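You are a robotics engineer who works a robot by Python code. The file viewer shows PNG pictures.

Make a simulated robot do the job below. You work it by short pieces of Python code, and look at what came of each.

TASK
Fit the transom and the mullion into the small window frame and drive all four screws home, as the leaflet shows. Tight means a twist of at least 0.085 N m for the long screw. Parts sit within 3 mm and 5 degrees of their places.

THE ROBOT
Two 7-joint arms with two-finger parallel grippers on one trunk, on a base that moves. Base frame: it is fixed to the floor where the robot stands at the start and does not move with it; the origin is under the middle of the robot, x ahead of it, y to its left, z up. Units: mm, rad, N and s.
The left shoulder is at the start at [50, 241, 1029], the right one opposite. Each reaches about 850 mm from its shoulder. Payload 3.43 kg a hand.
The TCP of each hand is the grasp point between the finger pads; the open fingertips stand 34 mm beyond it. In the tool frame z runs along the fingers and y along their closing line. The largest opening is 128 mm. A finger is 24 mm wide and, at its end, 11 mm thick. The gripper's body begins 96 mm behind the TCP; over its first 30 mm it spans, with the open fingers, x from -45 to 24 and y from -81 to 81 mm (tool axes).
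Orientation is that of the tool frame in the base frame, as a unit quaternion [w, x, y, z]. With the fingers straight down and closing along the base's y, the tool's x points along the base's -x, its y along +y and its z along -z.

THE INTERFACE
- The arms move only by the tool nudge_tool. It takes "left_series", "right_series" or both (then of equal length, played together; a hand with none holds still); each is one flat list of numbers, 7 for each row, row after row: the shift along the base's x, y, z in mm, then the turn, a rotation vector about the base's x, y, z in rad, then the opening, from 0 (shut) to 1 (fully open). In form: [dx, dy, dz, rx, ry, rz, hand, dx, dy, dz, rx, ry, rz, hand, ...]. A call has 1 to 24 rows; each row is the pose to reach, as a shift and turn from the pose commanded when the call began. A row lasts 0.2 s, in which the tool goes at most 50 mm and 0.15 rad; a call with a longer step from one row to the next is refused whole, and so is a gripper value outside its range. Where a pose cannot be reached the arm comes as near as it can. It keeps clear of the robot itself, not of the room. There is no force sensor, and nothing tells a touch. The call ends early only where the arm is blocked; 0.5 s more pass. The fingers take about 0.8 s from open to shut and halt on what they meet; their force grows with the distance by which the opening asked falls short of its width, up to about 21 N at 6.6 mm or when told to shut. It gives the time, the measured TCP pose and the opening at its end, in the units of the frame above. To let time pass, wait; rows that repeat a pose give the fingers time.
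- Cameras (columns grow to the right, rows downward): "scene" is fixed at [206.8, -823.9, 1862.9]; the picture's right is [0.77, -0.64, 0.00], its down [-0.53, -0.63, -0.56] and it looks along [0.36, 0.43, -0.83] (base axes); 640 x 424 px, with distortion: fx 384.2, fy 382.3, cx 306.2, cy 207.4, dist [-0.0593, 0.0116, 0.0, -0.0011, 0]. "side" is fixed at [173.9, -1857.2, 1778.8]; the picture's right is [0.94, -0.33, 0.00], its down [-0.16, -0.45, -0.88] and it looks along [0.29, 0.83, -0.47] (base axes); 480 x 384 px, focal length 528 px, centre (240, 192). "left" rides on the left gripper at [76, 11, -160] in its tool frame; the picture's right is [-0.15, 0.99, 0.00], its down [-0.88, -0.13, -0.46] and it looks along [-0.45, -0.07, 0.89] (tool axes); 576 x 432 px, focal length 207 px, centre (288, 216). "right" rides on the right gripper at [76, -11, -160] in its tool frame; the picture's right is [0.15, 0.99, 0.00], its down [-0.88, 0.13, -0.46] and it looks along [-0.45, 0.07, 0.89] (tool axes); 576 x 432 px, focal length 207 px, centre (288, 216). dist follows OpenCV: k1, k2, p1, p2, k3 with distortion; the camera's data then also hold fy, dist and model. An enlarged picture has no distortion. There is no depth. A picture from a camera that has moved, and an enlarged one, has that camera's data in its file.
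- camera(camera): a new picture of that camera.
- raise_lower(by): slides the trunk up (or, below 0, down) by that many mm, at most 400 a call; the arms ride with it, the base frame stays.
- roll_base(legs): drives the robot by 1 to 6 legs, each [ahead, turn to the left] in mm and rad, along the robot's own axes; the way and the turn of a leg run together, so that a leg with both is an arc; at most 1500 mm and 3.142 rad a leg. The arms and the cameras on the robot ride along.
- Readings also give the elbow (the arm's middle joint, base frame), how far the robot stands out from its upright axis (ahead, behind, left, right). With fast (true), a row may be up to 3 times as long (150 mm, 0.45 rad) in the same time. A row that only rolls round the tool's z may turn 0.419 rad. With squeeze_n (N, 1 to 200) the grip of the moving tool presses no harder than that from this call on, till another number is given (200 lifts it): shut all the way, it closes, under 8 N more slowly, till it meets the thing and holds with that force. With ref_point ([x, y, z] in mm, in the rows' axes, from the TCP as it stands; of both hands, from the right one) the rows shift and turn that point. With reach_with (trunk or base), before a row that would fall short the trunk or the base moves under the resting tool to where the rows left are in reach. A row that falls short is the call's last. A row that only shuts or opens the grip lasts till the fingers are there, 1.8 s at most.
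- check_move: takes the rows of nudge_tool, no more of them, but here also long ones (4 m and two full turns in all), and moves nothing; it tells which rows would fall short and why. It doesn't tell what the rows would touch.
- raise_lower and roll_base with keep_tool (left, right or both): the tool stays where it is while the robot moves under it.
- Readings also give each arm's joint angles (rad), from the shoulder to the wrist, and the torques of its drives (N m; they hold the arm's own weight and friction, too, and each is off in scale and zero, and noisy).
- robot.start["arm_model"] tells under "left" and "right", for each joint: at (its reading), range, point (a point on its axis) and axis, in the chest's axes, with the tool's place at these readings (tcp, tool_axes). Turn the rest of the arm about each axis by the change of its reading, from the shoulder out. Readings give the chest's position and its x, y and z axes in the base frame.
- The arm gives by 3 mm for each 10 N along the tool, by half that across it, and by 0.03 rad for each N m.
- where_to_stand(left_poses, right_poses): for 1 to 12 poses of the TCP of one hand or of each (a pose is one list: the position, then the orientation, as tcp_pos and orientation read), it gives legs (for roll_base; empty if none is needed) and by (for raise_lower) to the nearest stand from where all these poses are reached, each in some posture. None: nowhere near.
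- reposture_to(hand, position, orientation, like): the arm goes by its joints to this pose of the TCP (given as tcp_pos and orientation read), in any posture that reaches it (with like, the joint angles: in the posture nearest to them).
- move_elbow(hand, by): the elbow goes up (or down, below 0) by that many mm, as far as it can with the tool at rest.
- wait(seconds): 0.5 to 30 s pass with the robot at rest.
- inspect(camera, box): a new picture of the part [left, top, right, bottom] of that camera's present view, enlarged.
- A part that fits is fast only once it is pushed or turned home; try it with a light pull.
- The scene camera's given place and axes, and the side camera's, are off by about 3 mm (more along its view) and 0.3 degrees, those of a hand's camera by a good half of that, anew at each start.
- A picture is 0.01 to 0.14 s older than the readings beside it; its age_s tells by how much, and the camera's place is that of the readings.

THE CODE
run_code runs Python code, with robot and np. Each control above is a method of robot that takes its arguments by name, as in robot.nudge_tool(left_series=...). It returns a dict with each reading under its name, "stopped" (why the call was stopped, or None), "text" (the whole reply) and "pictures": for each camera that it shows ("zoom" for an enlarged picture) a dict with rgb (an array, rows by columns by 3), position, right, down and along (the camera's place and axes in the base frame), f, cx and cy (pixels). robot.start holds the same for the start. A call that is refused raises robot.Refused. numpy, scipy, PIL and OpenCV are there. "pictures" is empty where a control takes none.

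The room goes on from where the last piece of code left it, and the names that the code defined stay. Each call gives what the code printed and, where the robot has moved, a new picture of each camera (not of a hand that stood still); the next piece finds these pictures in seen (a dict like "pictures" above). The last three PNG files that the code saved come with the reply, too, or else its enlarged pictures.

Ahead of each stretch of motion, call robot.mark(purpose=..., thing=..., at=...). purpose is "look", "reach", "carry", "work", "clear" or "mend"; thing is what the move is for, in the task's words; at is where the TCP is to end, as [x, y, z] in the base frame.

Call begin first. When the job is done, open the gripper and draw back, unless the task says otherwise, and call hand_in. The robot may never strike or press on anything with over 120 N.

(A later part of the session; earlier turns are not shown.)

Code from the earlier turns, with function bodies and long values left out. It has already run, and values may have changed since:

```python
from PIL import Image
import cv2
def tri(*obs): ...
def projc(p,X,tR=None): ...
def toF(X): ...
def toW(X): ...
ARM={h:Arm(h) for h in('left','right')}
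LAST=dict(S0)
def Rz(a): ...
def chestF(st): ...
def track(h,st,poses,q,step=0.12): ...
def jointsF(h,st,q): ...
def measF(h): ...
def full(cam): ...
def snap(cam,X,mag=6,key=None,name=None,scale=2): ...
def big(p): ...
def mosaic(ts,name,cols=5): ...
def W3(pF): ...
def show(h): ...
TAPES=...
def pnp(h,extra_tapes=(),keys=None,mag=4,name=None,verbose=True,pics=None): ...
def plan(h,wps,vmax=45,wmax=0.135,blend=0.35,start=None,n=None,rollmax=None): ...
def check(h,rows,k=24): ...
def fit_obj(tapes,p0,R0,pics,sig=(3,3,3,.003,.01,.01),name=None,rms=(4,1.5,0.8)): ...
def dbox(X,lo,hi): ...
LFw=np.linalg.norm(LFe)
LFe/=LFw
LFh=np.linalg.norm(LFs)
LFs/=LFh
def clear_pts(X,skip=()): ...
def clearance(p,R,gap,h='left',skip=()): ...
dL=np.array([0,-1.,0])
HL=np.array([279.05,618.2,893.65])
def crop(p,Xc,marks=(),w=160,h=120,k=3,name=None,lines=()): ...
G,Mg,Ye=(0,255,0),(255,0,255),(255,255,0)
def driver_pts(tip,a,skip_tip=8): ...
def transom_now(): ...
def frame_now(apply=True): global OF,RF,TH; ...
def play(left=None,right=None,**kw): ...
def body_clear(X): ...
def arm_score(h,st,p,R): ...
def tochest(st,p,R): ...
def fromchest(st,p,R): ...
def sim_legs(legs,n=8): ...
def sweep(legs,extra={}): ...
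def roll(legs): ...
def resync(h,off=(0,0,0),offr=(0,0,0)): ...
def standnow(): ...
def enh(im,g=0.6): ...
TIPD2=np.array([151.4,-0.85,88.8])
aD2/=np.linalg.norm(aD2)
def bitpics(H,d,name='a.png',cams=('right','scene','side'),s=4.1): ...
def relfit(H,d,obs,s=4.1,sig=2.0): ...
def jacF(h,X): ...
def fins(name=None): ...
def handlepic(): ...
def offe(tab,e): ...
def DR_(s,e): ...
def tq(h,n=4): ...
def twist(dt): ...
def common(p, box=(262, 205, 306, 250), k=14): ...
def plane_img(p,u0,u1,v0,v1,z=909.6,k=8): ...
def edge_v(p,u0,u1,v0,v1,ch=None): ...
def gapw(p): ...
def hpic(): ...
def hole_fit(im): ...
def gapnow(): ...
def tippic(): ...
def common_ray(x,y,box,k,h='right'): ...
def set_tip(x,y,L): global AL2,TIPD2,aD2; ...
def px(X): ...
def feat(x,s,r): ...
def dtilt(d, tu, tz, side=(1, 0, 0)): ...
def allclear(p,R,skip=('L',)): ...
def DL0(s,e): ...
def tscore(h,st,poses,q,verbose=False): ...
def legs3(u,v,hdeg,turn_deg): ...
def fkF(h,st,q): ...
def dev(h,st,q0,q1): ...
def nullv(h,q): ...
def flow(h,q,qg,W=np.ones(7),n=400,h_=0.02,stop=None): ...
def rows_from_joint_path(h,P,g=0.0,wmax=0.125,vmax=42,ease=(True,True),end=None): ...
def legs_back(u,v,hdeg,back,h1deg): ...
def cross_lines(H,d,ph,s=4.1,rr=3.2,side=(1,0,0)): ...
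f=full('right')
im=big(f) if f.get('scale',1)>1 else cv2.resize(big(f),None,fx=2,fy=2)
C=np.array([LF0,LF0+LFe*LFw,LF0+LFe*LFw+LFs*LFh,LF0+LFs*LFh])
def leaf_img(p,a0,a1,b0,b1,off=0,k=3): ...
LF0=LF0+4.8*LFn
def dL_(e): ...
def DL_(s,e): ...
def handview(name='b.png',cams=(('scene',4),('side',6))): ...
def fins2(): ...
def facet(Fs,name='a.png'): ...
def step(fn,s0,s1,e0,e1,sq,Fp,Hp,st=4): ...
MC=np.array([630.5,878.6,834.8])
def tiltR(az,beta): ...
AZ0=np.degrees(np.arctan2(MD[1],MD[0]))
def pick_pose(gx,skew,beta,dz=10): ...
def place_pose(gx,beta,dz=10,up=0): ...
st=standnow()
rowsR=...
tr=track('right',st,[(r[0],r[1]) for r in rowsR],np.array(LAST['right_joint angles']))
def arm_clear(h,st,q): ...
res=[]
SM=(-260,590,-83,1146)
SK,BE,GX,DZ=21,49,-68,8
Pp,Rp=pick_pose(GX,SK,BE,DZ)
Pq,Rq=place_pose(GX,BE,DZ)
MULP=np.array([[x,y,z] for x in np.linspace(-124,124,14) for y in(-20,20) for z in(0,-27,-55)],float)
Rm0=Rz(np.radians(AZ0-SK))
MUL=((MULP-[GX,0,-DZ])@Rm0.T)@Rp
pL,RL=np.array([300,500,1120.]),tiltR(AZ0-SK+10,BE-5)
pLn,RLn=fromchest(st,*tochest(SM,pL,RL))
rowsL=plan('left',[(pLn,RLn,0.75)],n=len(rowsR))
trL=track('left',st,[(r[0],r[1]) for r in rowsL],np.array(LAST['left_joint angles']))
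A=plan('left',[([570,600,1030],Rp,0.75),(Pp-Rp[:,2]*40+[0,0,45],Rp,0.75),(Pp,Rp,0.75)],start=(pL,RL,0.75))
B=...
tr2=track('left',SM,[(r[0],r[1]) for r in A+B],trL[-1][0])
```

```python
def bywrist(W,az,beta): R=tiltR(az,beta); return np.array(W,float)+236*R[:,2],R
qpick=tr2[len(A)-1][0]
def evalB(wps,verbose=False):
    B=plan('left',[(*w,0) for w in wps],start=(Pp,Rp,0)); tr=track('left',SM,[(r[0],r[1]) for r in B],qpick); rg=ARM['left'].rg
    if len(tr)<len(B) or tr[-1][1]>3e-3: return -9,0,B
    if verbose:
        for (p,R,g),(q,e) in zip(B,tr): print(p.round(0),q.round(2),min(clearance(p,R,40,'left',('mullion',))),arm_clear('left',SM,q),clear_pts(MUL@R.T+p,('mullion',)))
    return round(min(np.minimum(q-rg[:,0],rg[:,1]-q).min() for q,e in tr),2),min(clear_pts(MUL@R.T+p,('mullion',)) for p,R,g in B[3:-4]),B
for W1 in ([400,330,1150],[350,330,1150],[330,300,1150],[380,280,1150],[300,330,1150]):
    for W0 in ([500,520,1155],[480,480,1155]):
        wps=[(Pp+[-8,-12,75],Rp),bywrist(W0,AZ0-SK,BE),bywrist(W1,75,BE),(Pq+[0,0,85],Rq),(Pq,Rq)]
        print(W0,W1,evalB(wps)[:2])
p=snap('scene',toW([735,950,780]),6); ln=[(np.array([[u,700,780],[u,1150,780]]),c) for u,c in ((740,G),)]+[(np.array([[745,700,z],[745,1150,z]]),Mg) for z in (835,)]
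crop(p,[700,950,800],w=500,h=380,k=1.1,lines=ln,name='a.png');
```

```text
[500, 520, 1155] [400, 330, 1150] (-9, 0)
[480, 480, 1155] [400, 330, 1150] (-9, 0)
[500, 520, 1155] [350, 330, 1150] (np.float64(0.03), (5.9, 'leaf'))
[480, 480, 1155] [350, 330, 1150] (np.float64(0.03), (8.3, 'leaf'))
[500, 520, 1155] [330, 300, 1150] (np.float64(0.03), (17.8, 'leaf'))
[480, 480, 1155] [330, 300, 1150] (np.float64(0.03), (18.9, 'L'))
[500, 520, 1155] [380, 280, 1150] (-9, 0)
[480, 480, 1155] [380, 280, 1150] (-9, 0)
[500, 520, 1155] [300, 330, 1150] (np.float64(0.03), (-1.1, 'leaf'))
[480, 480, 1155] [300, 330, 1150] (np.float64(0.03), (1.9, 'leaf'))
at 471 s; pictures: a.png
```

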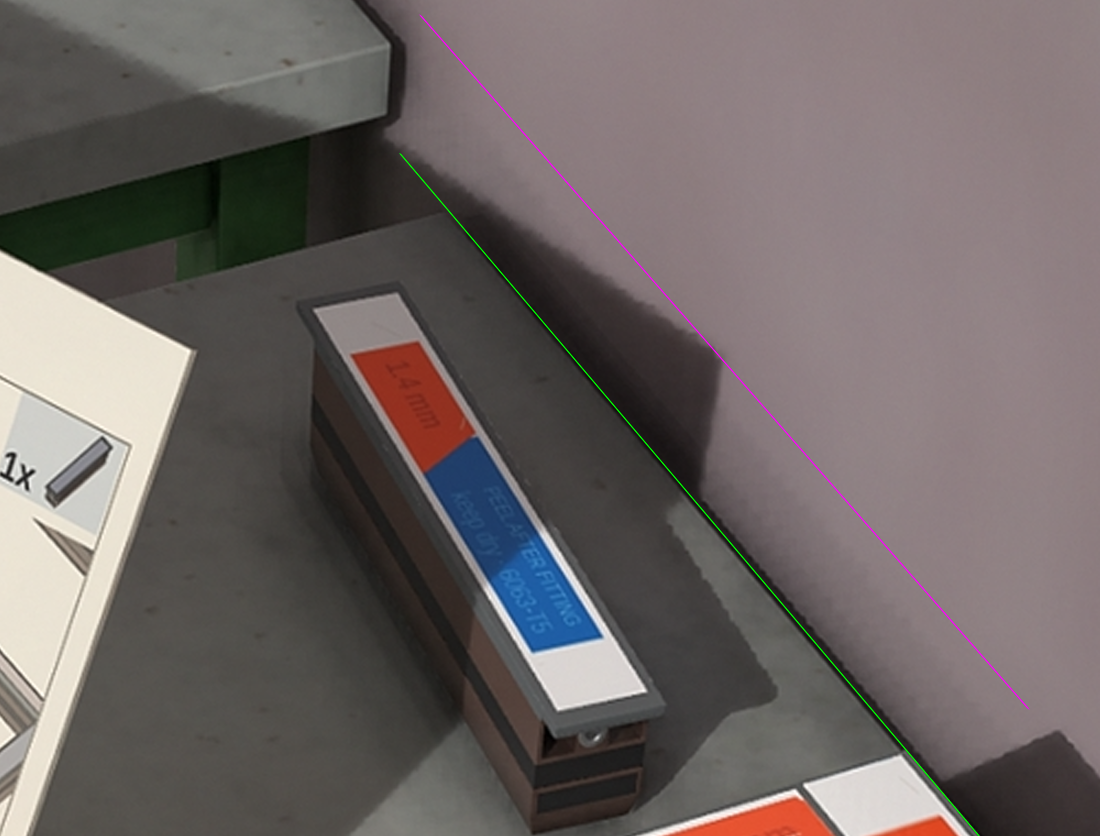

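```python
SK=18; Pp,Rp=pick_pose(GX,SK,BE,DZ); Pp=Pp+Rp[:,1]*0+np.array([-11,3,0]); Rm0=Rz(np.radians(AZ0-SK)); MUL=((MULP-[GX,0,-DZ])@Rm0.T)@Rp
A=plan('left',[([560,600,1030],Rp,0.85),(Pp-Rp[:,2]*40+[0,0,45],Rp,0.85),(Pp,Rp,0.85)],start=(pL,RL,0.85))
qpick=track('left',SM,[(r[0],r[1]) for r in A],trL[-1][0])[-1][0]; print(qpick.round(2),arm_clear('left',SM,qpick),clear_pts(MUL@Rp.T+Pp,('mullion','table')))
wps=[(Pp+[-8,-12,75],Rp),bywrist([490,480,1165],AZ0-SK,BE),bywrist([350,280,1160],72,BE),(Pq+[0,0,85],Rq),(Pq,Rq)]
evalB(wps,True)[:2]
Q,m,E=arm_score('left',SM,Pq,Rq)
for b in range(4):
    for i in range(0,72,3):
        if m[b,i]>0.1: print(Q[b,i].round(2),m[b,i].round(2),E[i].round(0))
```

```text
[ 0.52  1.65 -2.04  0.72  1.93 -0.79 -1.3 ] (23, 'leaf') (36.8, 'wall')
[ 1.95  0.45  2.42  1.21 -2.23 -1.72  0.23] 0.15 [ 162.  330. 1234.]
[ 1.84  0.35  2.25  1.21 -2.04 -1.85  0.14] 0.16 [ 138.  307. 1209.]
[ 0.58  1.22 -0.49  1.21  2.09 -1.81  1.37] 0.2 [ 281.  528. 1060.]
[ 0.93  1.33 -1.04  1.21  2.29 -1.69  1.28] 0.32 [ 290.  528. 1100.]
[ 1.57  1.35 -1.89  1.21  2.5  -1.58  1.17] 0.36 [ 292.  520. 1140.]
[ 0.58  1.22 -0.49  1.21 -1.05  1.81 -1.77] 0.2 [ 281.  528. 1060.]
[ 0.93  1.33 -1.04  1.21 -0.85  1.69 -1.86] 0.32 [ 290.  528. 1100.]
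[ 1.57  1.35 -1.89  1.21 -0.64  1.58 -1.97] 0.42 [ 292.  520. 1140.]
[-1.01  2.45 -0.38  1.21 -2.65 -1.52  0.46] 0.12 [ 213.  389. 1254.]
[-1.01  2.45 -0.38  1.21  0.49  1.52 -2.69] 0.12 [ 213.  389. 1254.]
[-0.96  2.02  0.24  1.21 -0.2   1.46 -2.24] 0.19 [ 276.  480. 1209.]
[-0.93  2.16 -0.01  1.21  0.03  1.45 -2.4 ] 0.23 [ 259.  452. 1234.]
[-0.95  2.31 -0.21  1.21  0.26  1.47 -2.55] 0.2 [ 238.  421. 1249.]
at 471 s; pictures: none, as the robot has not moved
```

```python
def evalC(h,st,start,q,wps,load=None,gap=40,verbose=0):
    B=plan(h,[(*w,0) for w in wps],start=(*start,0)); tr=track(h,st,[(r[0],r[1]) for r in B],np.array(q)); rg=ARM[h].rg
    if verbose:
        for (p,R,g),(q,e) in list(zip(B,tr))[::verbose]: print(p.round(0),q.round(2),min(clearance(p,R,gap,h,('mullion',))),arm_clear(h,st,q),clear_pts(load@R.T+p,('mullion',)) if load is not None else '')
    if len(tr)<len(B) or tr[-1][1]>3e-3: return -9,None,B
    return round(float(min(np.minimum(q-rg[:,0],rg[:,1]-q).min() for q,e in tr)),2),tr[-1][0].round(2),B
wps=[(Pp+[-8,-12,75],Rp),bywrist([490,480,1165],AZ0-SK,BE),bywrist([300,270,1160],70,BE),bywrist([280,260,1160],140,BE),(Pq+[0,0,85],Rq),(Pq,Rq)]
print(evalC('left',SM,(Pp,Rp),qpick,wps,MUL,verbose=2)[:2])
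print('with a base move')
for Wc,azc in (([440,500,1165],66),([400,520,1165],60)):
    m,qc_,_=evalC('left',SM,(Pp,Rp),qpick,[(Pp+[-8,-12,75],Rp),bywrist(Wc,azc,BE)]); print(m,qc_)
    for s2 in ((-260,400,-86,1146),(-260,300,-86,1146),(-260,200,-86,1146),(-260,100,-86,1146)):
        stt=fromchest(s2,*tochest(SM,*bywrist(Wc,azc,BE))); print(s2,evalC('left',s2,stt,qc_,[(Pq+[0,0,85],Rq),(Pq,Rq)])[:2])
```

```text
[612. 812. 836.] [ 0.53  1.69 -2.    0.76  1.87 -0.81 -1.28] (24.5, 'table') (23, 'leaf') (8.9, 'table')
[603. 796. 902.] [ 0.53  1.9  -1.73  0.98  1.61 -0.97 -1.23] (69.1, 'leaf') (46, 'leaf') (46.2, 'wall')
[584. 726. 954.] [ 0.45  2.02 -1.41  1.18  1.48 -1.21 -1.14] (59.6, 'leaf') (111, 'leaf') (49.3, 'L')
[559. 655. 997.] [ 0.38  2.07 -1.13  1.31  1.44 -1.44 -1.08] (68.8, 'L') (174, 'leaf') (39.6, 'L')
[ 508.  588. 1009.] [ 0.32  2.08 -0.91  1.48  1.44 -1.64 -0.91] (67.5, 'L') (216, 'body') (51.8, 'L')
[ 445.  524. 1007.] [ 0.23  2.01 -0.65  1.63  1.46 -1.85 -0.69] (71.4, 'L') (217, 'T') (50.3, 'L')
[ 384.  466. 1006.] [-0.09  1.98 -0.26  1.68  1.6  -1.98 -0.46] (89.3, 'T') (204, 'T') (45.9, 'leaf')
[ 330.  431. 1005.] [-0.38  2.07 -0.02  1.63  1.86 -1.98 -0.23] (64.0, 'T') (202, 'T') (48.2, 'L')
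[ 281.  414. 1005.] [-0.48  2.12  0.05  1.58  2.12 -1.98  0.02] (63.8, 'T') (202, 'T') (48.2, 'L')
[ 233.  400. 1005.] [-0.5   2.12  0.06  1.58  2.34 -1.95  0.28] (63.9, 'T') (202, 'T') (48.2, 'L')
[ 185.  386. 1005.] [-0.44  2.1   0.03  1.63  2.53 -1.86  0.55] (87.2, 'T') (202, 'T') (50.9, 'F')
[ 159.  362. 1003.] [-0.4   2.08 -0.01  1.63  2.67 -1.75  0.75] (107.7, 'F') (200, 'T') (46.0, 'F')
[174. 319. 997.] [-0.47  2.07  0.    1.49  2.78 -1.68  0.86] (101.3, 'T') (197, 'T') (40.0, 'F')
[201. 270. 990.] [-0.6   2.    0.13  1.32  2.83 -1.63  1.01] (84.0, 'T') (199, 'T') (32.7, 'F')
[213. 248. 939.] [-0.84  1.96  0.3   1.24  2.83 -1.52  1.02] (40.7, 'T') (157, 'T') (-17.5, 'F')
[213. 248. 902.] [-1.01  1.95  0.39  1.21  2.83 -1.48  0.97] (12.2, 'T') (125, 'T') (-17.5, 'F')
(0.03, array([-1.01,  1.95,  0.39,  1.21,  2.83, -1.48,  0.97]))
with a base move
0.33 [ 0.38  2.23 -1.18  1.57  1.49 -1.41 -0.97]
(-260, 400, -86, 1146) (0.03, array([ 0.37,  2.04, -1.24,  1.7 ,  2.79, -1.37,  0.66]))
(-260, 300, -86, 1146) (0.08, array([ 0.53,  2.19, -1.59,  1.77,  2.75, -1.38,  0.44]))
(-260, 200, -86, 1146) (0.09, array([ 0.66,  2.31, -1.88,  1.74,  2.65, -1.42,  0.23]))
(-260, 100, -86, 1146) (0.04, array([ 0.8 ,  2.38, -2.13,  1.6 ,  2.53, -1.5 ,  0.02]))
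0.21 [ 0.39  2.36 -1.25  1.77  1.45 -1.28 -0.94]
(-260, 400, -86, 1146) (0.03, array([ 0.38,  2.04, -1.24,  1.7 ,  2.79, -1.37,  0.67]))
(-260, 300, -86, 1146) (0.04, array([ 0.45,  2.19, -1.56,  1.77,  2.79, -1.36,  0.39]))
(-260, 200, -86, 1146) (0.1, array([ 0.59,  2.29, -1.87,  1.74,  2.7 , -1.4 ,  0.19]))
(-260, 100, -86, 1146) (0.06, array([ 0.75,  2.36, -2.14,  1.6 ,  2.58, -1.47, -0.02]))
at 471 s; pictures: none, as the robot has not moved
```

```python
out=[]
for Wc,azc in (([440,500,1165],66),([380,420,1165],66)):
    m,qc_,_=evalC('left',SM,(Pp,Rp),qpick,[(Pp+[-8,-12,75],Rp),bywrist([490,490,1165],66,BE),bywrist(Wc,azc,BE)]); print(m,qc_)
    for s2 in [(u,v,hd,1146) for u in (-260,-215) for v in (-100,0,100,200,300,400) for hd in (-90,-60,-30,0) if not (u>-250 and hd<-20)]:
        stt=fromchest(s2,*tochest(SM,*bywrist(Wc,azc,BE))); m,q,B=evalC('left',s2,stt,qc_,[(Pq+[0,0,85],Rq),(Pq,Rq)])
        if m>0.05: out.append((m,s2,Wc,q,len(B)))
out.sort(key=lambda x:-x[0])
for o in out[:15]: print(o)
```

```text
0.34 [ 0.43  2.22 -1.18  1.57  1.46 -1.44 -0.97]
0.36 [ 0.35  2.18 -0.93  1.75  1.49 -1.65 -0.75]
(0.18, (-260, -100, -60, 1146), [380, 420, 1165], array([ 0.65,  2.1 , -1.82,  1.33,  2.37, -1.65, -0.14]), 16)
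(0.17, (-260, -100, -60, 1146), [440, 500, 1165], array([ 0.67,  2.1 , -1.82,  1.33,  2.36, -1.65, -0.13]), 16)
(0.12, (-260, 0, -60, 1146), [440, 500, 1165], array([ 0.55,  2.1 , -1.56,  1.57,  2.41, -1.6 ,  0.15]), 16)
(0.11, (-260, 0, -60, 1146), [380, 420, 1165], array([ 0.53,  2.1 , -1.55,  1.57,  2.42, -1.59,  0.14]), 16)
(0.08, (-260, 300, -90, 1146), [440, 500, 1165], array([ 0.65,  2.25, -1.74,  1.76,  2.72, -1.4 ,  0.41]), 20)
(0.06, (-260, 100, -60, 1146), [440, 500, 1165], array([ 0.44,  2.03, -1.27,  1.7 ,  2.47, -1.56,  0.42]), 16)
(0.06, (-260, 300, -90, 1146), [380, 420, 1165], array([ 0.62,  2.25, -1.73,  1.76,  2.74, -1.39,  0.4 ]), 20)
at 471 s; pictures: none, as the robot has not moved
```

```python
st=standnow()
for pL,az in (([300,480,1040],68),([260,470,1030],66),([230,480,1020],66)):
    pL=np.array(pL,float); RL=tiltR(az,BE); pLn,RLn=fromchest(st,*tochest(SM,pL,RL)); rowsL=plan('left',[(pLn,RLn,0.85)],n=len(rowsR))
    trL=track('left',st,[(r[0],r[1]) for r in rowsL],np.array(LAST['left_joint angles'])); out=[]
    for tn in (-20,-28,-36):
        legs=legs3(*SM[:3],tn); w=(1e9,)
        for s in sim_legs(legs):
            s=(*s[:3],1146); p,R=fromchest(s,*tochest(SM,pL,RL)); w=min(w,min(clearance(p,R,108,'left')),arm_clear('left',s,trL[-1][0]))
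        out.append((tn,np.round(legs,2).tolist(),w))
    print(pL,trL[-1][0].round(2),*out,sep='\n   ')
```

```text
[ 300.  480. 1040.]
   [ 0.05  2.16 -0.31  2.02  1.82 -1.96 -0.27]
   (-20, [[0.0, -1.97], [618.32, 0.0], [-107.54, -0.35]], (57.8, 'leaf'))
   (-28, [[0.0, -1.83], [298.01, 0.0], [221.23, -0.49]], (9.7, 'leaf'))
   (-36, [[0.0, -1.69], [118.02, 0.0], [406.4, -0.63]], (3.4, 'leaf'))
[ 260.  470. 1030.]
   [-0.05  2.15 -0.16  2.12  1.89 -1.96 -0.12]
   (-20, [[0.0, -1.97], [618.32, 0.0], [-107.54, -0.35]], (89.0, 'L'))
   (-28, [[0.0, -1.83], [298.01, 0.0], [221.23, -0.49]], (39.6, 'leaf'))
   (-36, [[0.0, -1.69], [118.02, 0.0], [406.4, -0.63]], (33.4, 'leaf'))
[ 230.  480. 1020.]
   [-0.07  2.14 -0.13  2.22  1.94 -1.94  0.  ]
   (-20, [[0.0, -1.97], [618.32, 0.0], [-107.54, -0.35]], (78.6, 'T'))
   (-28, [[0.0, -1.83], [298.01, 0.0], [221.23, -0.49]], (61.3, 'leaf'))
   (-36, [[0.0, -1.69], [118.02, 0.0], [406.4, -0.63]], (55.0, 'leaf'))
at 471 s; pictures: none, as the robot has not moved
```

```python
pL=np.array([250,475,1022.]); RL=tiltR(62,BE); pLn,RLn=fromchest(st,*tochest(SM,pL,RL)); rowsL=plan('left',[(pLn,RLn,0.85)],n=len(rowsR))
robot.mark(purpose='clear',thing='left side screw',at=W3(rowsR[-1][0]))
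r=play(right=rowsR[:3],squeeze_n=200)
r=play(left=plan('left',[(pLn,RLn,0.85)],n=len(rowsR)-3),right=rowsR[3:]); show('right'); show('left')
legs=legs3(*SM[:3],-25); print(np.round(legs,2)); sweep(legs,{'right':driver_pts(TIPD2,aD2,0)})
pnp('right',verbose=False); p=snap('right',toW(HL-dL*4),6,'Lhead1'); mosaic([enh(crop(p,HL-dL*4,w=60,h=60,k=4.9)[0])[:588,:392+196],np.pad(tippic(),((0,0),(0,196),(0,0)))],'a.png',2)
```

```text
right t=473.9 pos [ 145.5  851.2 1047.6] gap 29.1 q [ 0.36  2.31 -0.6   2.22  1.26 -1.3  -0.04] elbow [-150.  727. 1341.] | meas-cmd [-0.6  1.9  0.8] [-0.003 -0.007 -0.001] tq [3.87, 8.56, 4.72, -4.03, -0.73, -0.4, -0.12] chest [193.2, 674.3, 1145.6]
left t=473.9 pos [-769.2 1489.8 1020.5] gap 109.4 q [-0.08  2.26 -0.2   2.21  1.91 -1.82 -0.13] elbow [-823. 1416. 1337.] | meas-cmd [-0.5 -1.8 -1. ] [ 0.004  0.004 -0.002] tq [4.77, 8.29, 3.55, -2.28, 0.18, -0.91, 0.17] chest [193.2, 674.3, 1145.6]
[[  0.    -1.89]
 [394.45   0.  ]
 [122.01  -0.44]]
end [-260.1  588.6  -83.3 1145.6] {'left': (53.4, 'leaf'), 'left arm': (235.89999999999998, 'leaf'), 'right': (93.3, 'F'), 'right arm': (340.7, 'F'), 'right load': (103.7, 'F'), 'body_u': -59}
at 474 s; pictures: scene, right, left, side, a.png
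```

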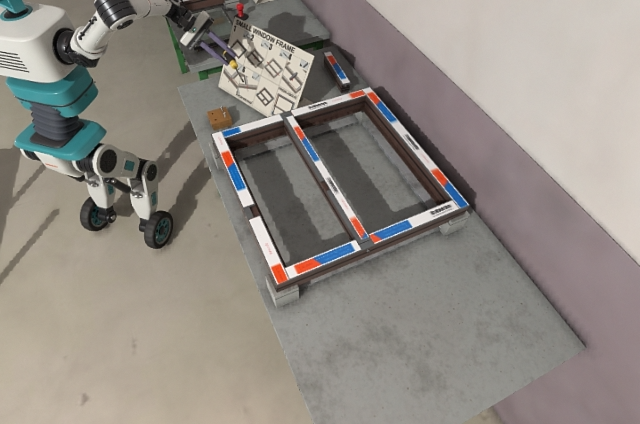

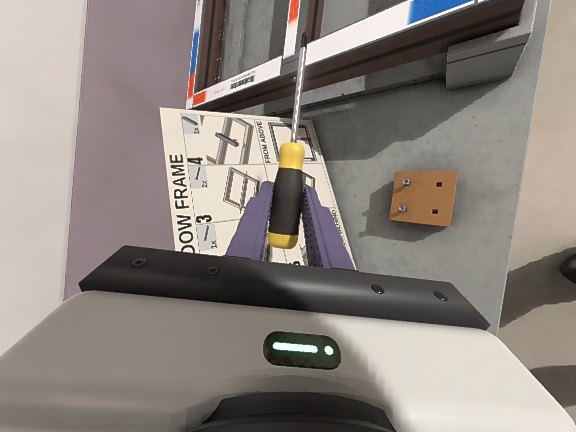

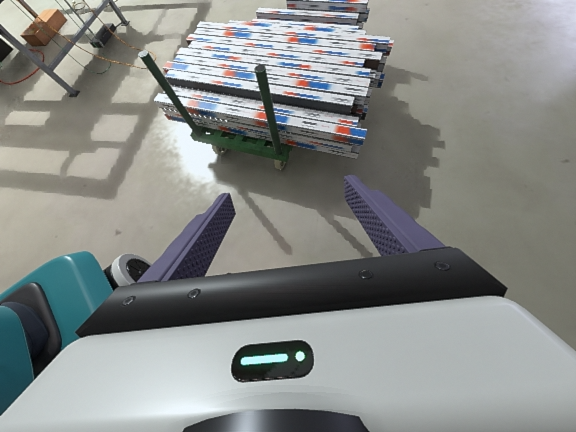

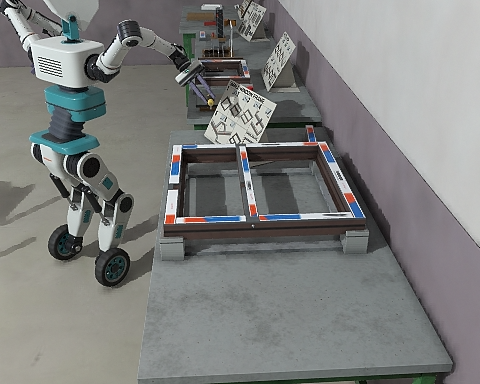

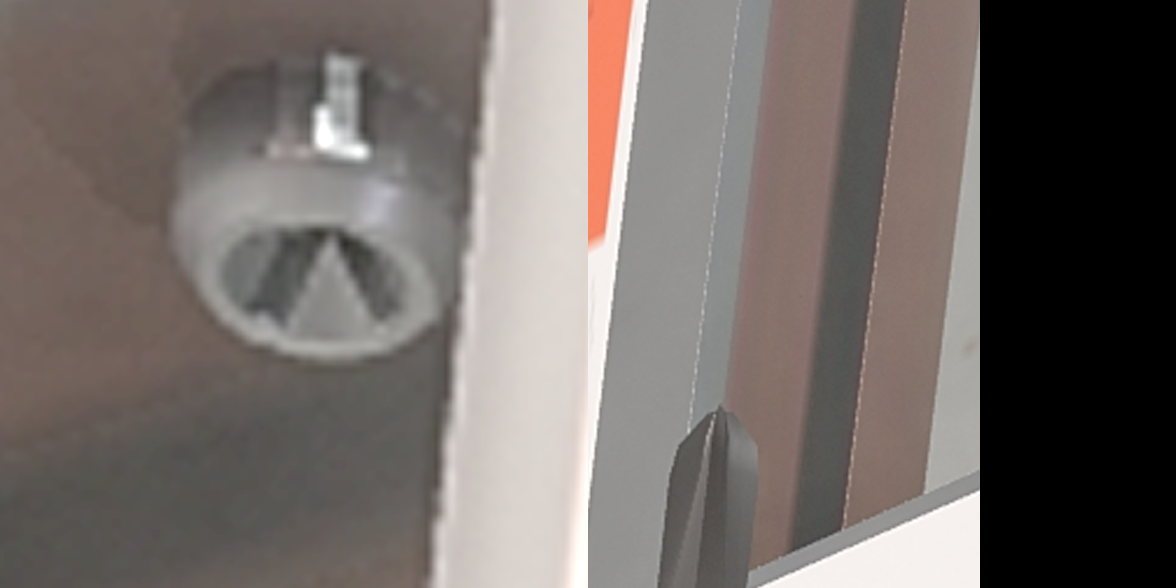

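```python
pa=snap('scene',toW([100,1250,880]),5,'nb_s'); pb=snap('side',toW([100,1250,880]),5,'nb_d')
mosaic([cv2.resize(big(pa),(720,477)),cv2.resize(big(pb),(720,576))[50:527]],'a.png',2); print(big(pa).shape,big(pb).shape)
```

```text
(844, 1280, 3) (768, 960, 3)
at 474 s; pictures: a.png
```

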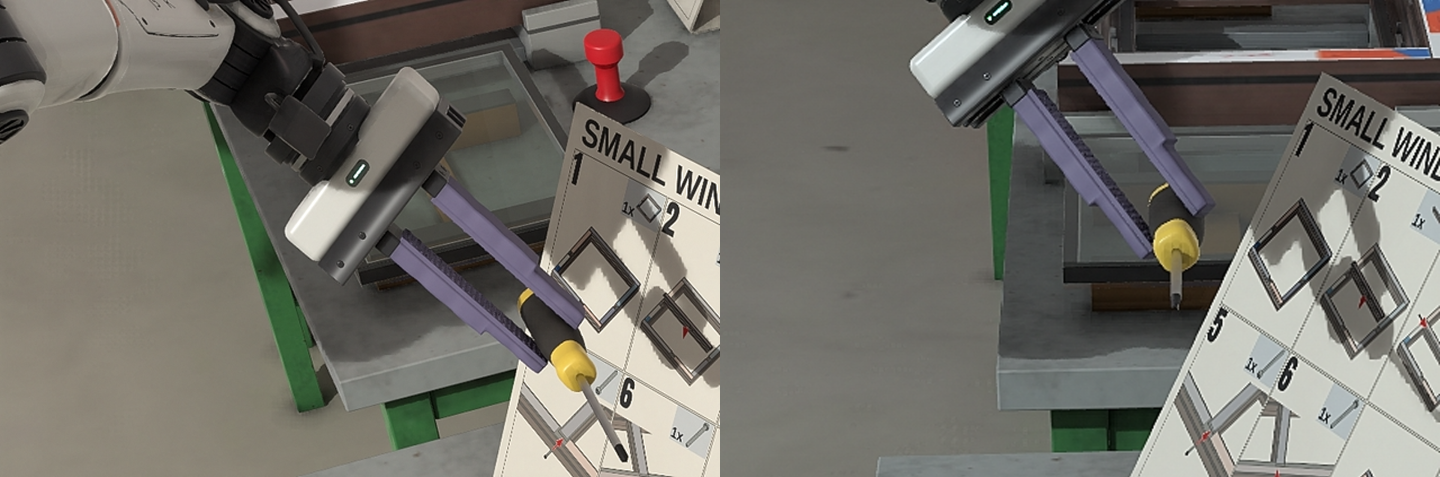

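```python
X,e=tri(('nb_s',341*1280/720,381*844/477),('nb_d',279*960/720,410*768/576)); print(toF(X).round(0),e)
X2,e=tri(('nb_s',360*1280/720,272*844/477),('nb_d',344*960/720,317*768/576)); print(toF(X2).round(0),e)
if toF(X2)[2]<940 or toF(X)[0]>110:
    robot.mark(purpose='reach',thing='mullion',at=W3(Pp))
    r=roll(legs); show('left'); show('right'); pnp('left')
```

```text
[  41. 1143.  832.] [1.6, 1.6]
[  88. 1227.  869.] [0.0, 0.0]
stand [-264.5  592.1  -83.6 1144.6] []
left t=482.4 pos [ 243.4  473.4 1022.1] gap 109.4 q [-0.08  2.26 -0.19  2.21  1.91 -1.82 -0.13] elbow [ 224.  560. 1339.] | meas-cmd [-1.1  1.9  0.6] [-0.001 -0.003 -0.005] tq [6.01, 8.22, 3.66, -1.88, 0.03, -0.9, 0.07] chest [308.5, 179.4, 1144.6]
right t=482.4 pos [-850.7  246.5 1047.6] gap 29.1 q [ 0.36  2.31 -0.6   2.21  1.27 -1.3  -0.05] elbow [-738.  545. 1340.] | meas-cmd [-0.1 -0.6  0.8] [ 0.001 -0.    -0.003] tq [3.38, 8.46, 4.87, -3.56, -0.8, -0.58, -0.07] chest [308.5, 179.4, 1144.6]
pnp left N 819 med 0.26 pn [-0.94  0.92  0.72] [-0.003 -0.001  0.001] sd [0.12 0.18 0.15] [0.001 0.001 0.   ]
   true [ 241.92  472.33 1022.49] true-meas [-1.51 -1.06  0.39] [-0.002  0.     0.004] true-cmd [-2.64  0.83  0.99] [-0.003 -0.003 -0.001]
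at 482 s; pictures: scene, right, left, side, 1104_zoom.png, 1105_zoom.png, 1106_zoom.png
```

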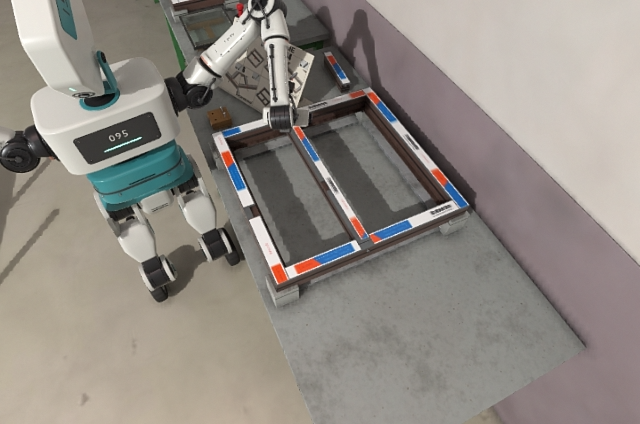

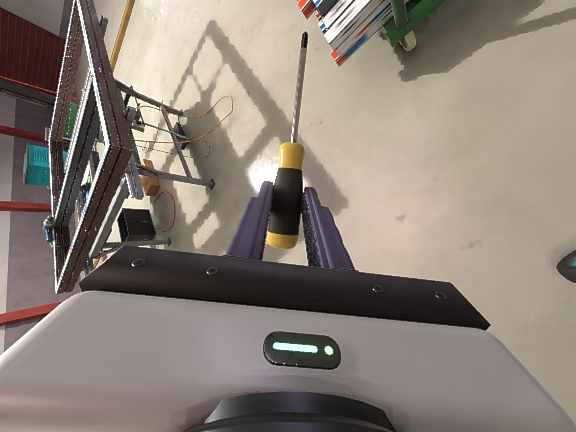

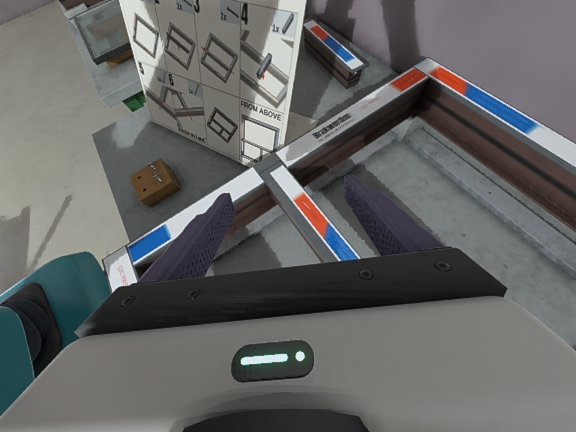

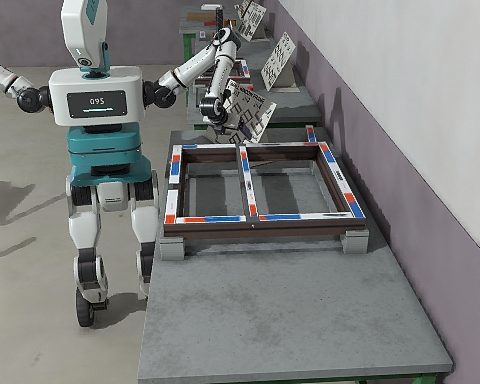

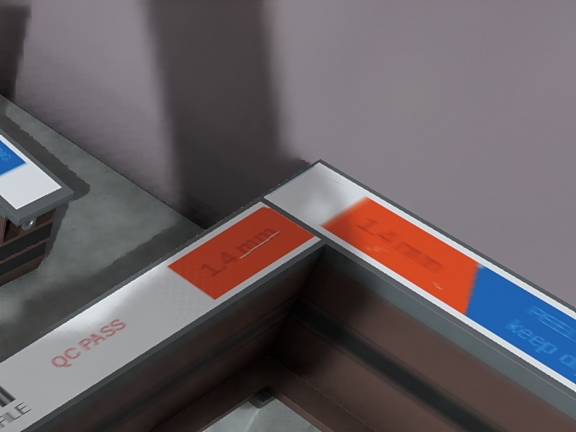

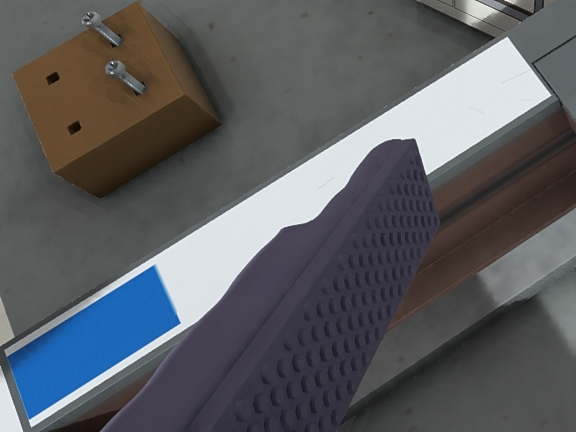

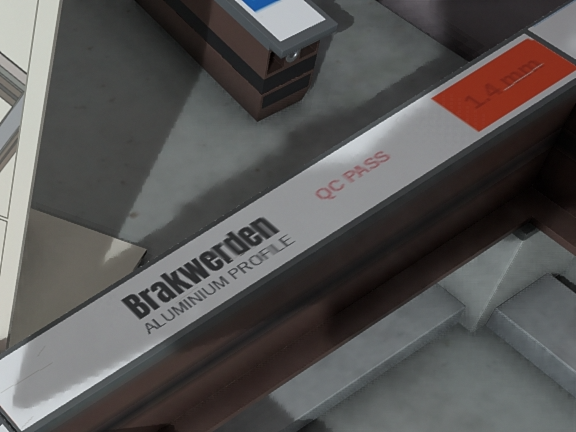

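```python
frame_now(); pnp('left'); resync('left')
MTAPE=[(-118.6,117.3,-15.6,15.6)]
pics=[snap('left',toW(MC),5,'ml'),snap('scene',toW(MC),6,'ms'),snap('side',toW(MC),6,'md_')]
pm,Rm=fit_obj(MTAPE,MC.copy(),Rz(np.radians(AZ0)),pics,sig=(3,3,1,1e-4,1e-4,.02),name='b.png')
st=standnow()
A=plan('left',[([555,600,1025],Rp,0.85),(Pp-Rp[:,2]*40+[0,0,45],Rp,0.85),(Pp,Rp,0.85)])
tr=track('left',st,[(r[0],r[1]) for r in A],np.array(LAST['left_joint angles']))
for (p,R,g),(q,e) in zip(A,tr): print(p.round(0),q.round(2),round(e,4),min(clearance(p,R,108,'left',('mullion',))),arm_clear('left',st,q))
check('left',A)
f=full('left'); im=big(f) if f.get('scale',1)>1 else cv2.resize(big(f),None,fx=2,fy=2)
C=np.array([LF0,LF0+LFe*LFw,LF0+LFe*LFw+LFs*LFh,LF0+LFs*LFh])
q=projc(f,toW(np.array([C[i]*(1-s)+C[(i+1)%4]*s for i in range(4) for s in np.linspace(0,1,20)])))*(1 if f.get('scale',1)>1 else 2)
for a in q:
    if np.abs(a).max()<3000: cv2.circle(im,(int(a[0]),int(a[1])),2,(0,255,0),-1)
Image.fromarray(im).save('a.png')
```

```text
obj [320.11 307.57   0.  ] [ 0.     0.    -0.001] sd [0.03 0.03 0.01] [0. 0. 0.] [('scene', 215, 0.19), ('scene', 204, 0.44), ('scene', 195, 0.21), ('scene', 242, 0.25), ('scene', 295, 0.48), ('scene', 237, 0.16), ('scene', 166, 0.25), ('side', 147, 0.26), ('side', 229, 0.24), ('side', 242, 0.19)]
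pnp left N 815 med 0.26 pn [-0.85  0.5   0.71] [-0.003 -0.001  0.   ] sd [0.11 0.18 0.15] [0.001 0.001 0.   ]
   true [ 241.92  472.33 1022.49] true-meas [-1.31 -1.44  0.39] [-0.002  0.     0.003] true-cmd [-2.45  0.45  0.99] [-0.003 -0.003 -0.002]
obj [630.5 878.6 834.8] [0. 0. 0.] sd [3. 3. 1.] [0.   0.   0.02] []
Traceback (most recent call last):
  File "code204", line 5, in <module>
    pm,Rm=fit_obj(MTAPE,MC.copy(),Rz(np.radians(AZ0)),pics,sig=(3,3,1,1e-4,1e-4,.02),name='b.png')
          ~~~~~~~^^^^^^^^^^^^^^^^^^^^^^^^^^^^^^^^^^^^^^^^^^^^^^^^^^^^^^^^^^^^^^^^^^^^^^^^^^^^^^^^^
  File "code31", line 26, in fit_obj
    mosaic(ims,name,3)
    ~~~~~~^^^^^^^^^^^^
  File "code22", line 62, in mosaic
    Image.fromarray(np.vstack([np.hstack(ts[i:i+cols]) for i in range(0,len(ts),cols)])).save(name)
                    ~~~~~~~~~^^^^^^^^^^^^^^^^^^^^^^^^^^^^^^^^^^^^^^^^^^^^^^^^^^^^^^^^^^
ValueError: need at least one array to concatenate
at 482 s; pictures: 1123_zoom.png, 1124_zoom.png, 1125_zoom.png
```

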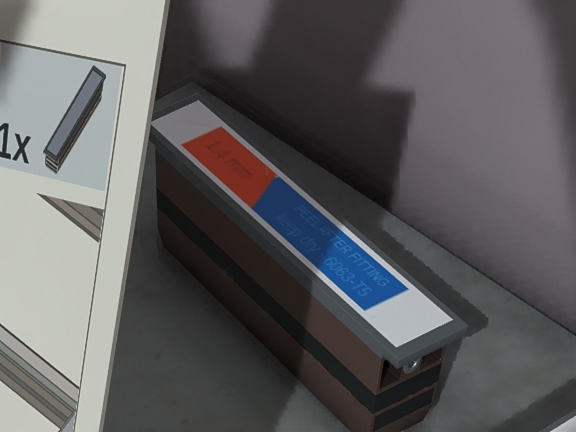

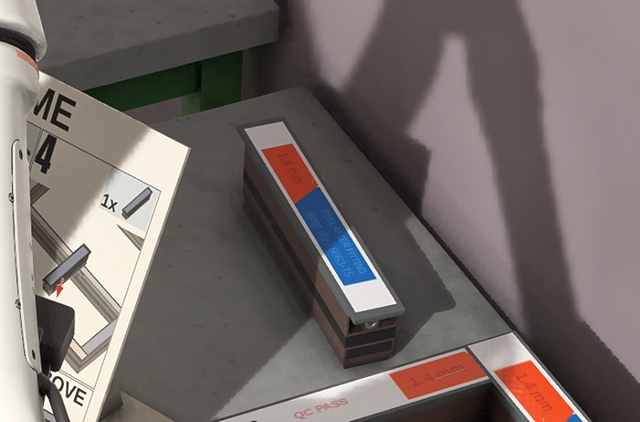

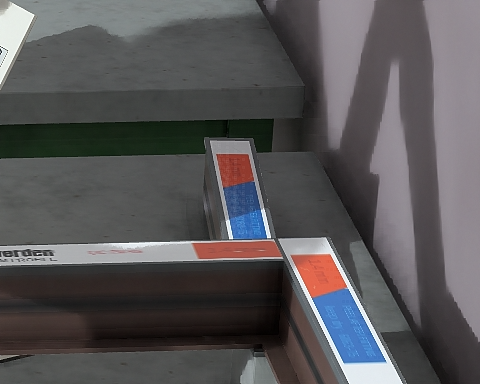

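```python
pt,Rt=transom_now(); TAPES[7]=(pt[0]-5.95,pt[0]+18.0,pt[1]-280.25,pt[1]+280.25,909.5)
pnp('left'); resync('left')
MTAPE=[(-118.6,117.3,-15.6,15.6,0.0)]
pics=[snap('left',toW(MC),5,'ml'),snap('scene',toW(MC),6,'ms'),snap('side',toW(MC),6,'md_')]
pm,Rm=fit_obj(MTAPE,MC.copy(),Rz(np.radians(AZ0)),pics,sig=(3,3,1,1e-4,1e-4,.02),name='b.png')
st=standnow()
A=plan('left',[([555,600,1025],Rp,0.85),(Pp-Rp[:,2]*40+[0,0,45],Rp,0.85),(Pp,Rp,0.85)])
tr=track('left',st,[(r[0],r[1]) for r in A],np.array(LAST['left_joint angles']))
for (p,R,g),(q,e) in zip(A,tr): print(p.round(0),q.round(2),round(e,4),min(clearance(p,R,108,'left',('mullion',))),arm_clear('left',st,q))
check('left',A)
f=full('left'); im=big(f) if f.get('scale',1)>1 else cv2.resize(big(f),None,fx=2,fy=2)
C=np.array([LF0,LF0+LFe*LFw,LF0+LFe*LFw+LFs*LFh,LF0+LFs*LFh])
q=projc(f,toW(np.array([C[i]*(1-s)+C[(i+1)%4]*s for i in range(4) for s in np.linspace(0,1,20)])))*(1 if f.get('scale',1)>1 else 2)
for a in q:
    if np.abs(a).max()<3000: cv2.circle(im,(int(a[0]),int(a[1])),2,(0,255,0),-1)
Image.fromarray(im).save('a.png')
```

```text
obj [279.28 308.   909.5 ] [-0. -0.  0.] sd [0.04 3.   0.01] [0. 0. 0.] [('scene', 87, 0.17), ('scene', 90, 0.23)]
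pnp left N 814 med 0.25 pn [-0.24  0.11  0.9 ] [-0.002  0.001  0.002] sd [0.1  0.18 0.15] [0.001 0.001 0.   ]
   true [ 242.62  472.12 1022.67] true-meas [-0.62 -1.66  0.57] [-0.002  0.002  0.004] true-cmd [ 0.69 -0.21  0.18] [0.    0.001 0.001]
obj [629.94 878.07 834.15] [-0. -0.  0.] sd [0.15 0.27 0.16] [0.    0.    0.001] [('left', 184, 0.26), ('scene', 170, 0.65), ('side', 134, 0.6)]
[ 255.  477. 1023.] [-0.03  2.25 -0.25  2.19  1.88 -1.83 -0.18] 0.0 (82.4, 'T') (195, 'body')
[ 291.  492. 1023.] [ 0.07  2.24 -0.41  2.14  1.79 -1.82 -0.29] 0.0001 (81.8, 'T') (198, 'body')
[ 333.  509. 1023.] [ 0.15  2.25 -0.56  2.06  1.7  -1.78 -0.43] 0.0 (81.8, 'T') (198, 'body')
[ 374.  526. 1024.] [ 0.2   2.25 -0.68  1.95  1.64 -1.73 -0.56] 0.0 (82.6, 'L') (199, 'body')
[ 416.  543. 1024.] [ 0.22  2.24 -0.77  1.83  1.59 -1.67 -0.68] 0.0 (82.5, 'L') (201, 'body')
[ 458.  560. 1024.] [ 0.22  2.21 -0.83  1.68  1.56 -1.62 -0.8 ] 0.0 (80.6, 'leaf') (204, 'body')
[ 498.  578. 1024.] [ 0.21  2.16 -0.87  1.51  1.53 -1.58 -0.92] 0.0 (74.9, 'leaf') (209, 'body')
[ 531.  600. 1017.] [ 0.21  2.11 -0.93  1.38  1.51 -1.52 -1.01] 0.0 (76.1, 'L') (213, 'body')
[ 555.  628. 1004.] [ 0.24  2.07 -1.01  1.28  1.5  -1.45 -1.07] 0.0001 (62.7, 'B') (198, 'leaf')
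[570. 661. 984.] [ 0.28  2.05 -1.14  1.22  1.51 -1.35 -1.11] 0.0001 (53.8, 'B') (168, 'leaf')
[579. 697. 959.] [ 0.32  2.02 -1.29  1.18  1.53 -1.23 -1.12] 0.0001 (59.1, 'B') (134, 'leaf')
[588. 734. 934.] [ 0.36  1.98 -1.44  1.12  1.57 -1.12 -1.15] 0.0 (56.8, 'leaf') (100, 'leaf')
[597. 770. 909.] [ 0.41  1.92 -1.61  1.02  1.63 -1.   -1.2 ] 0.0 (54.1, 'leafback') (66, 'leaf')
[605. 795. 875.] [ 0.45  1.82 -1.78  0.89  1.73 -0.9  -1.25] 0.0 (49.0, 'leafback') (39, 'leaf')
[611. 809. 839.] [ 0.48  1.68 -1.98  0.74  1.92 -0.81 -1.31] 0.0001 (27.9, 'table') (26, 'leaf')
[613. 814. 827.] [ 0.47  1.62 -2.06  0.67  2.04 -0.78 -1.36] 0.0 (15.4, 'table') (24, 'leaf')
check left every row is in reach
at 482 s; pictures: scene, side, b.png, a.png
```

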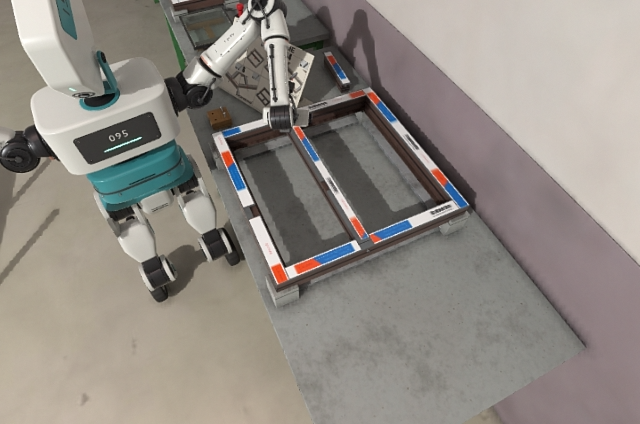

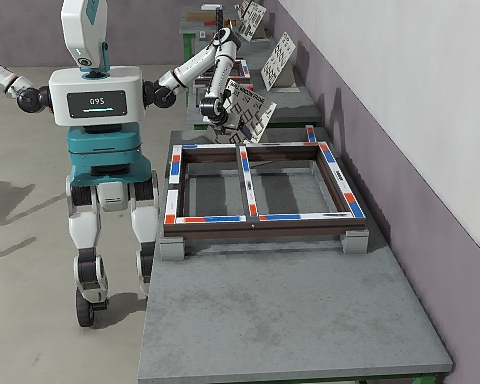

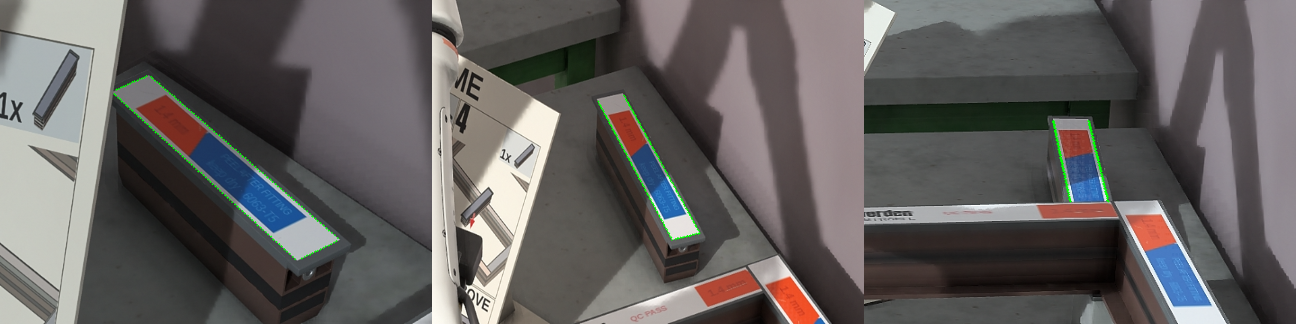

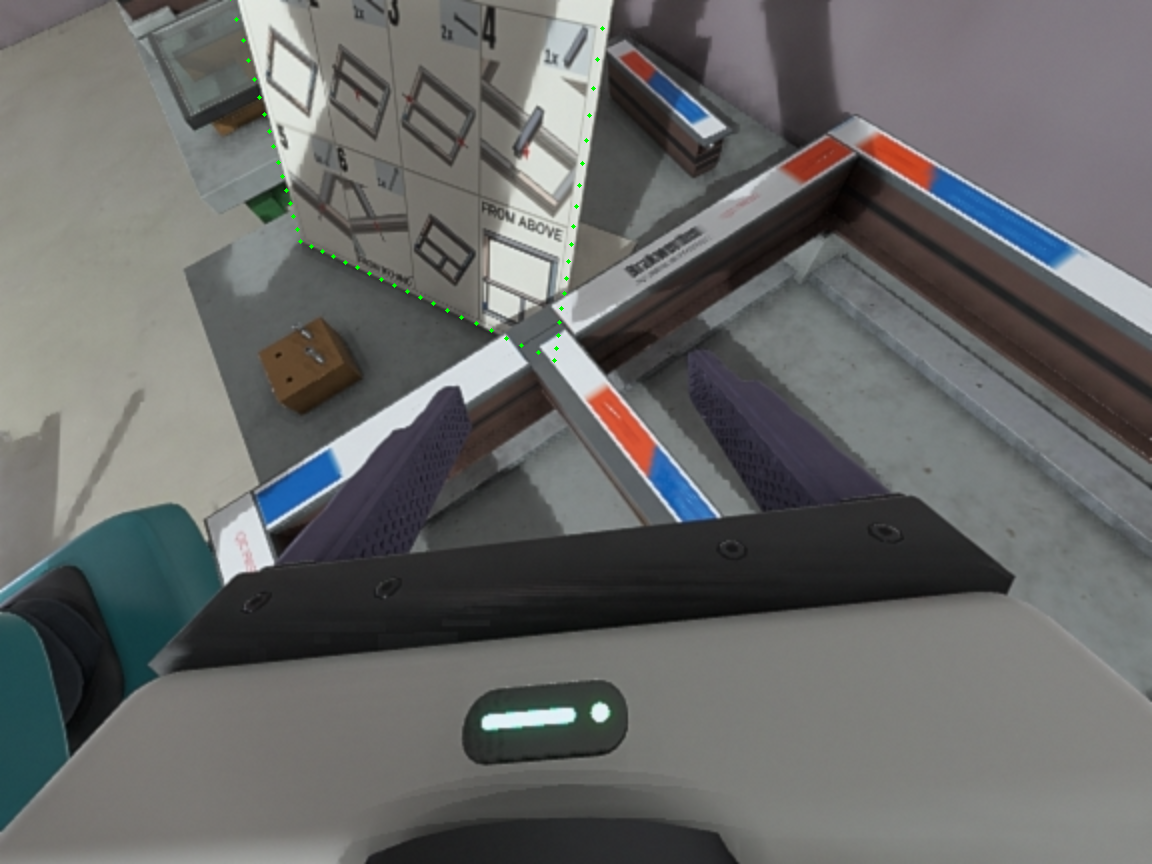

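```python
TAPES[7]=(273.3,297.25,308.45-280.25,308.45+280.25,909.5)
def mclear(p,R,gap):
    g=gap/2; F=np.array([[x,s*y,z] for x in(-12,0,12) for s in(-1,1) for y in(g,g+11) for z in np.arange(-96,35,6)]+[[x,y,-96] for x in(-45,-24,24) for y in range(-80,81,10)],float)
    return round(float(dbox(((F@R.T+p)-pm)@Rm,[-124,-20,-55],[125,20,0]).min()),1)
print([mclear(p,R,108) for p,R,g in A[-6:]])
Ppre=Pp-Rp[:,2]*25+[0,0,42]
A=plan('left',[([555,600,1025],Rp,0.85),(Ppre,Rp,0.85)])
r=play(left=A); show('left'); st=standnow(); print(arm_clear('left',st,np.array(LAST['left_joint angles'])),mclear(*measF('left'),109))
mosaic([cv2.resize(big(snap('scene',toW([500,720,950]),3.5)),(720,477)),cv2.resize(big(snap('side',toW([500,720,950]),4)),(720,576))[50:527]],'a.png',2)
```

```text
[115.2, 76.3, 48.0, 22.4, 14.3, 11.6]
left t=485.8 pos [605.6 797.4 885.6] gap 109.4 q [ 0.42  1.84 -1.76  0.91  1.75 -0.89 -1.26] elbow [ 279.  631. 1202.] | meas-cmd [0.4 0.7 0.4] [-0.    -0.    -0.005] tq [-1.79, 16.22, 0.31, -5.47, -0.3, -0.27, 0.09] chest [308.8, 181.0, 1143.9]
(39, 'leaf') 30.4
at 486 s; pictures: scene, left, side, a.png
```

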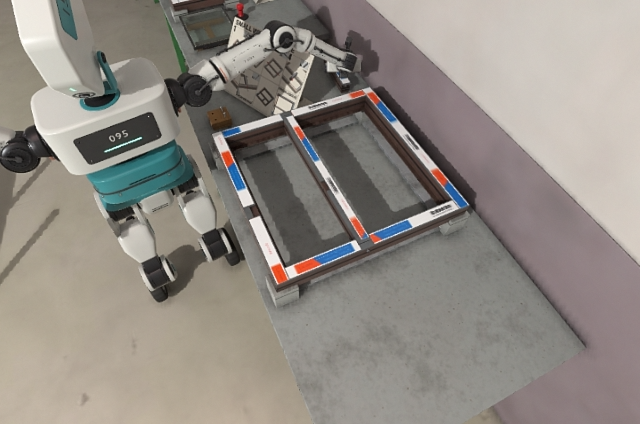

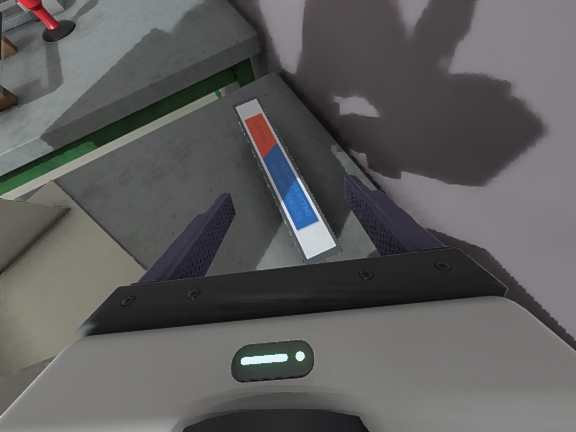

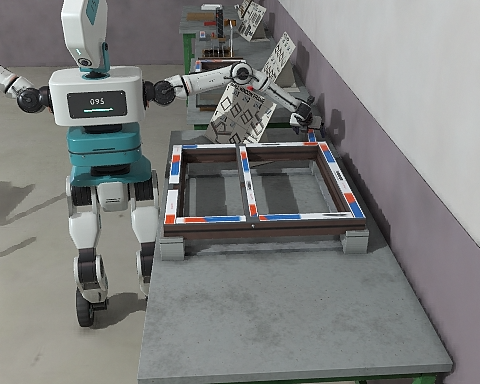

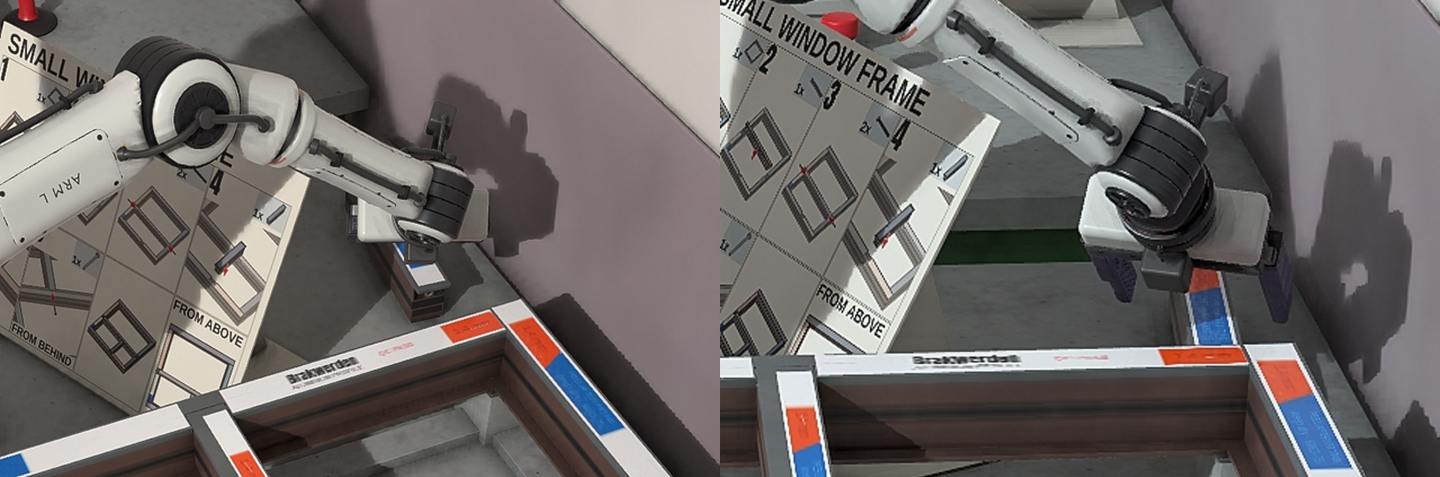

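```python
A=plan('left',[(Pp,Rp,0.85)],vmax=22)
A+=[(Pp,Rp,g) for g in (0.76,0.67,0.58,0.5,0.42,0.35,0.28)]+[(Pp,Rp,0.0)]
r=play(left=A); show('left'); print(arm_clear('left',standnow(),np.array(LAST['left_joint angles'])))
Image.fromarray(cv2.resize(big(snap('scene',toW([640,850,850]),5)),(960,633))).save('a.png')
```

```text
left t=490.5 pos [612.4 814.  825.3] gap 40.0 q [ 0.42  1.62 -2.04  0.66  2.06 -0.77 -1.36] elbow [ 286.  613. 1138.] | meas-cmd [-0.4  0.1 -1.5] [ 0.     0.    -0.007] tq [-1.43, 16.69, -0.88, -5.32, 0.04, -0.38, 0.04] chest [308.8, 181.1, 1143.9]
(23, 'leaf')
at 490 s; pictures: scene, left, side, a.png
```

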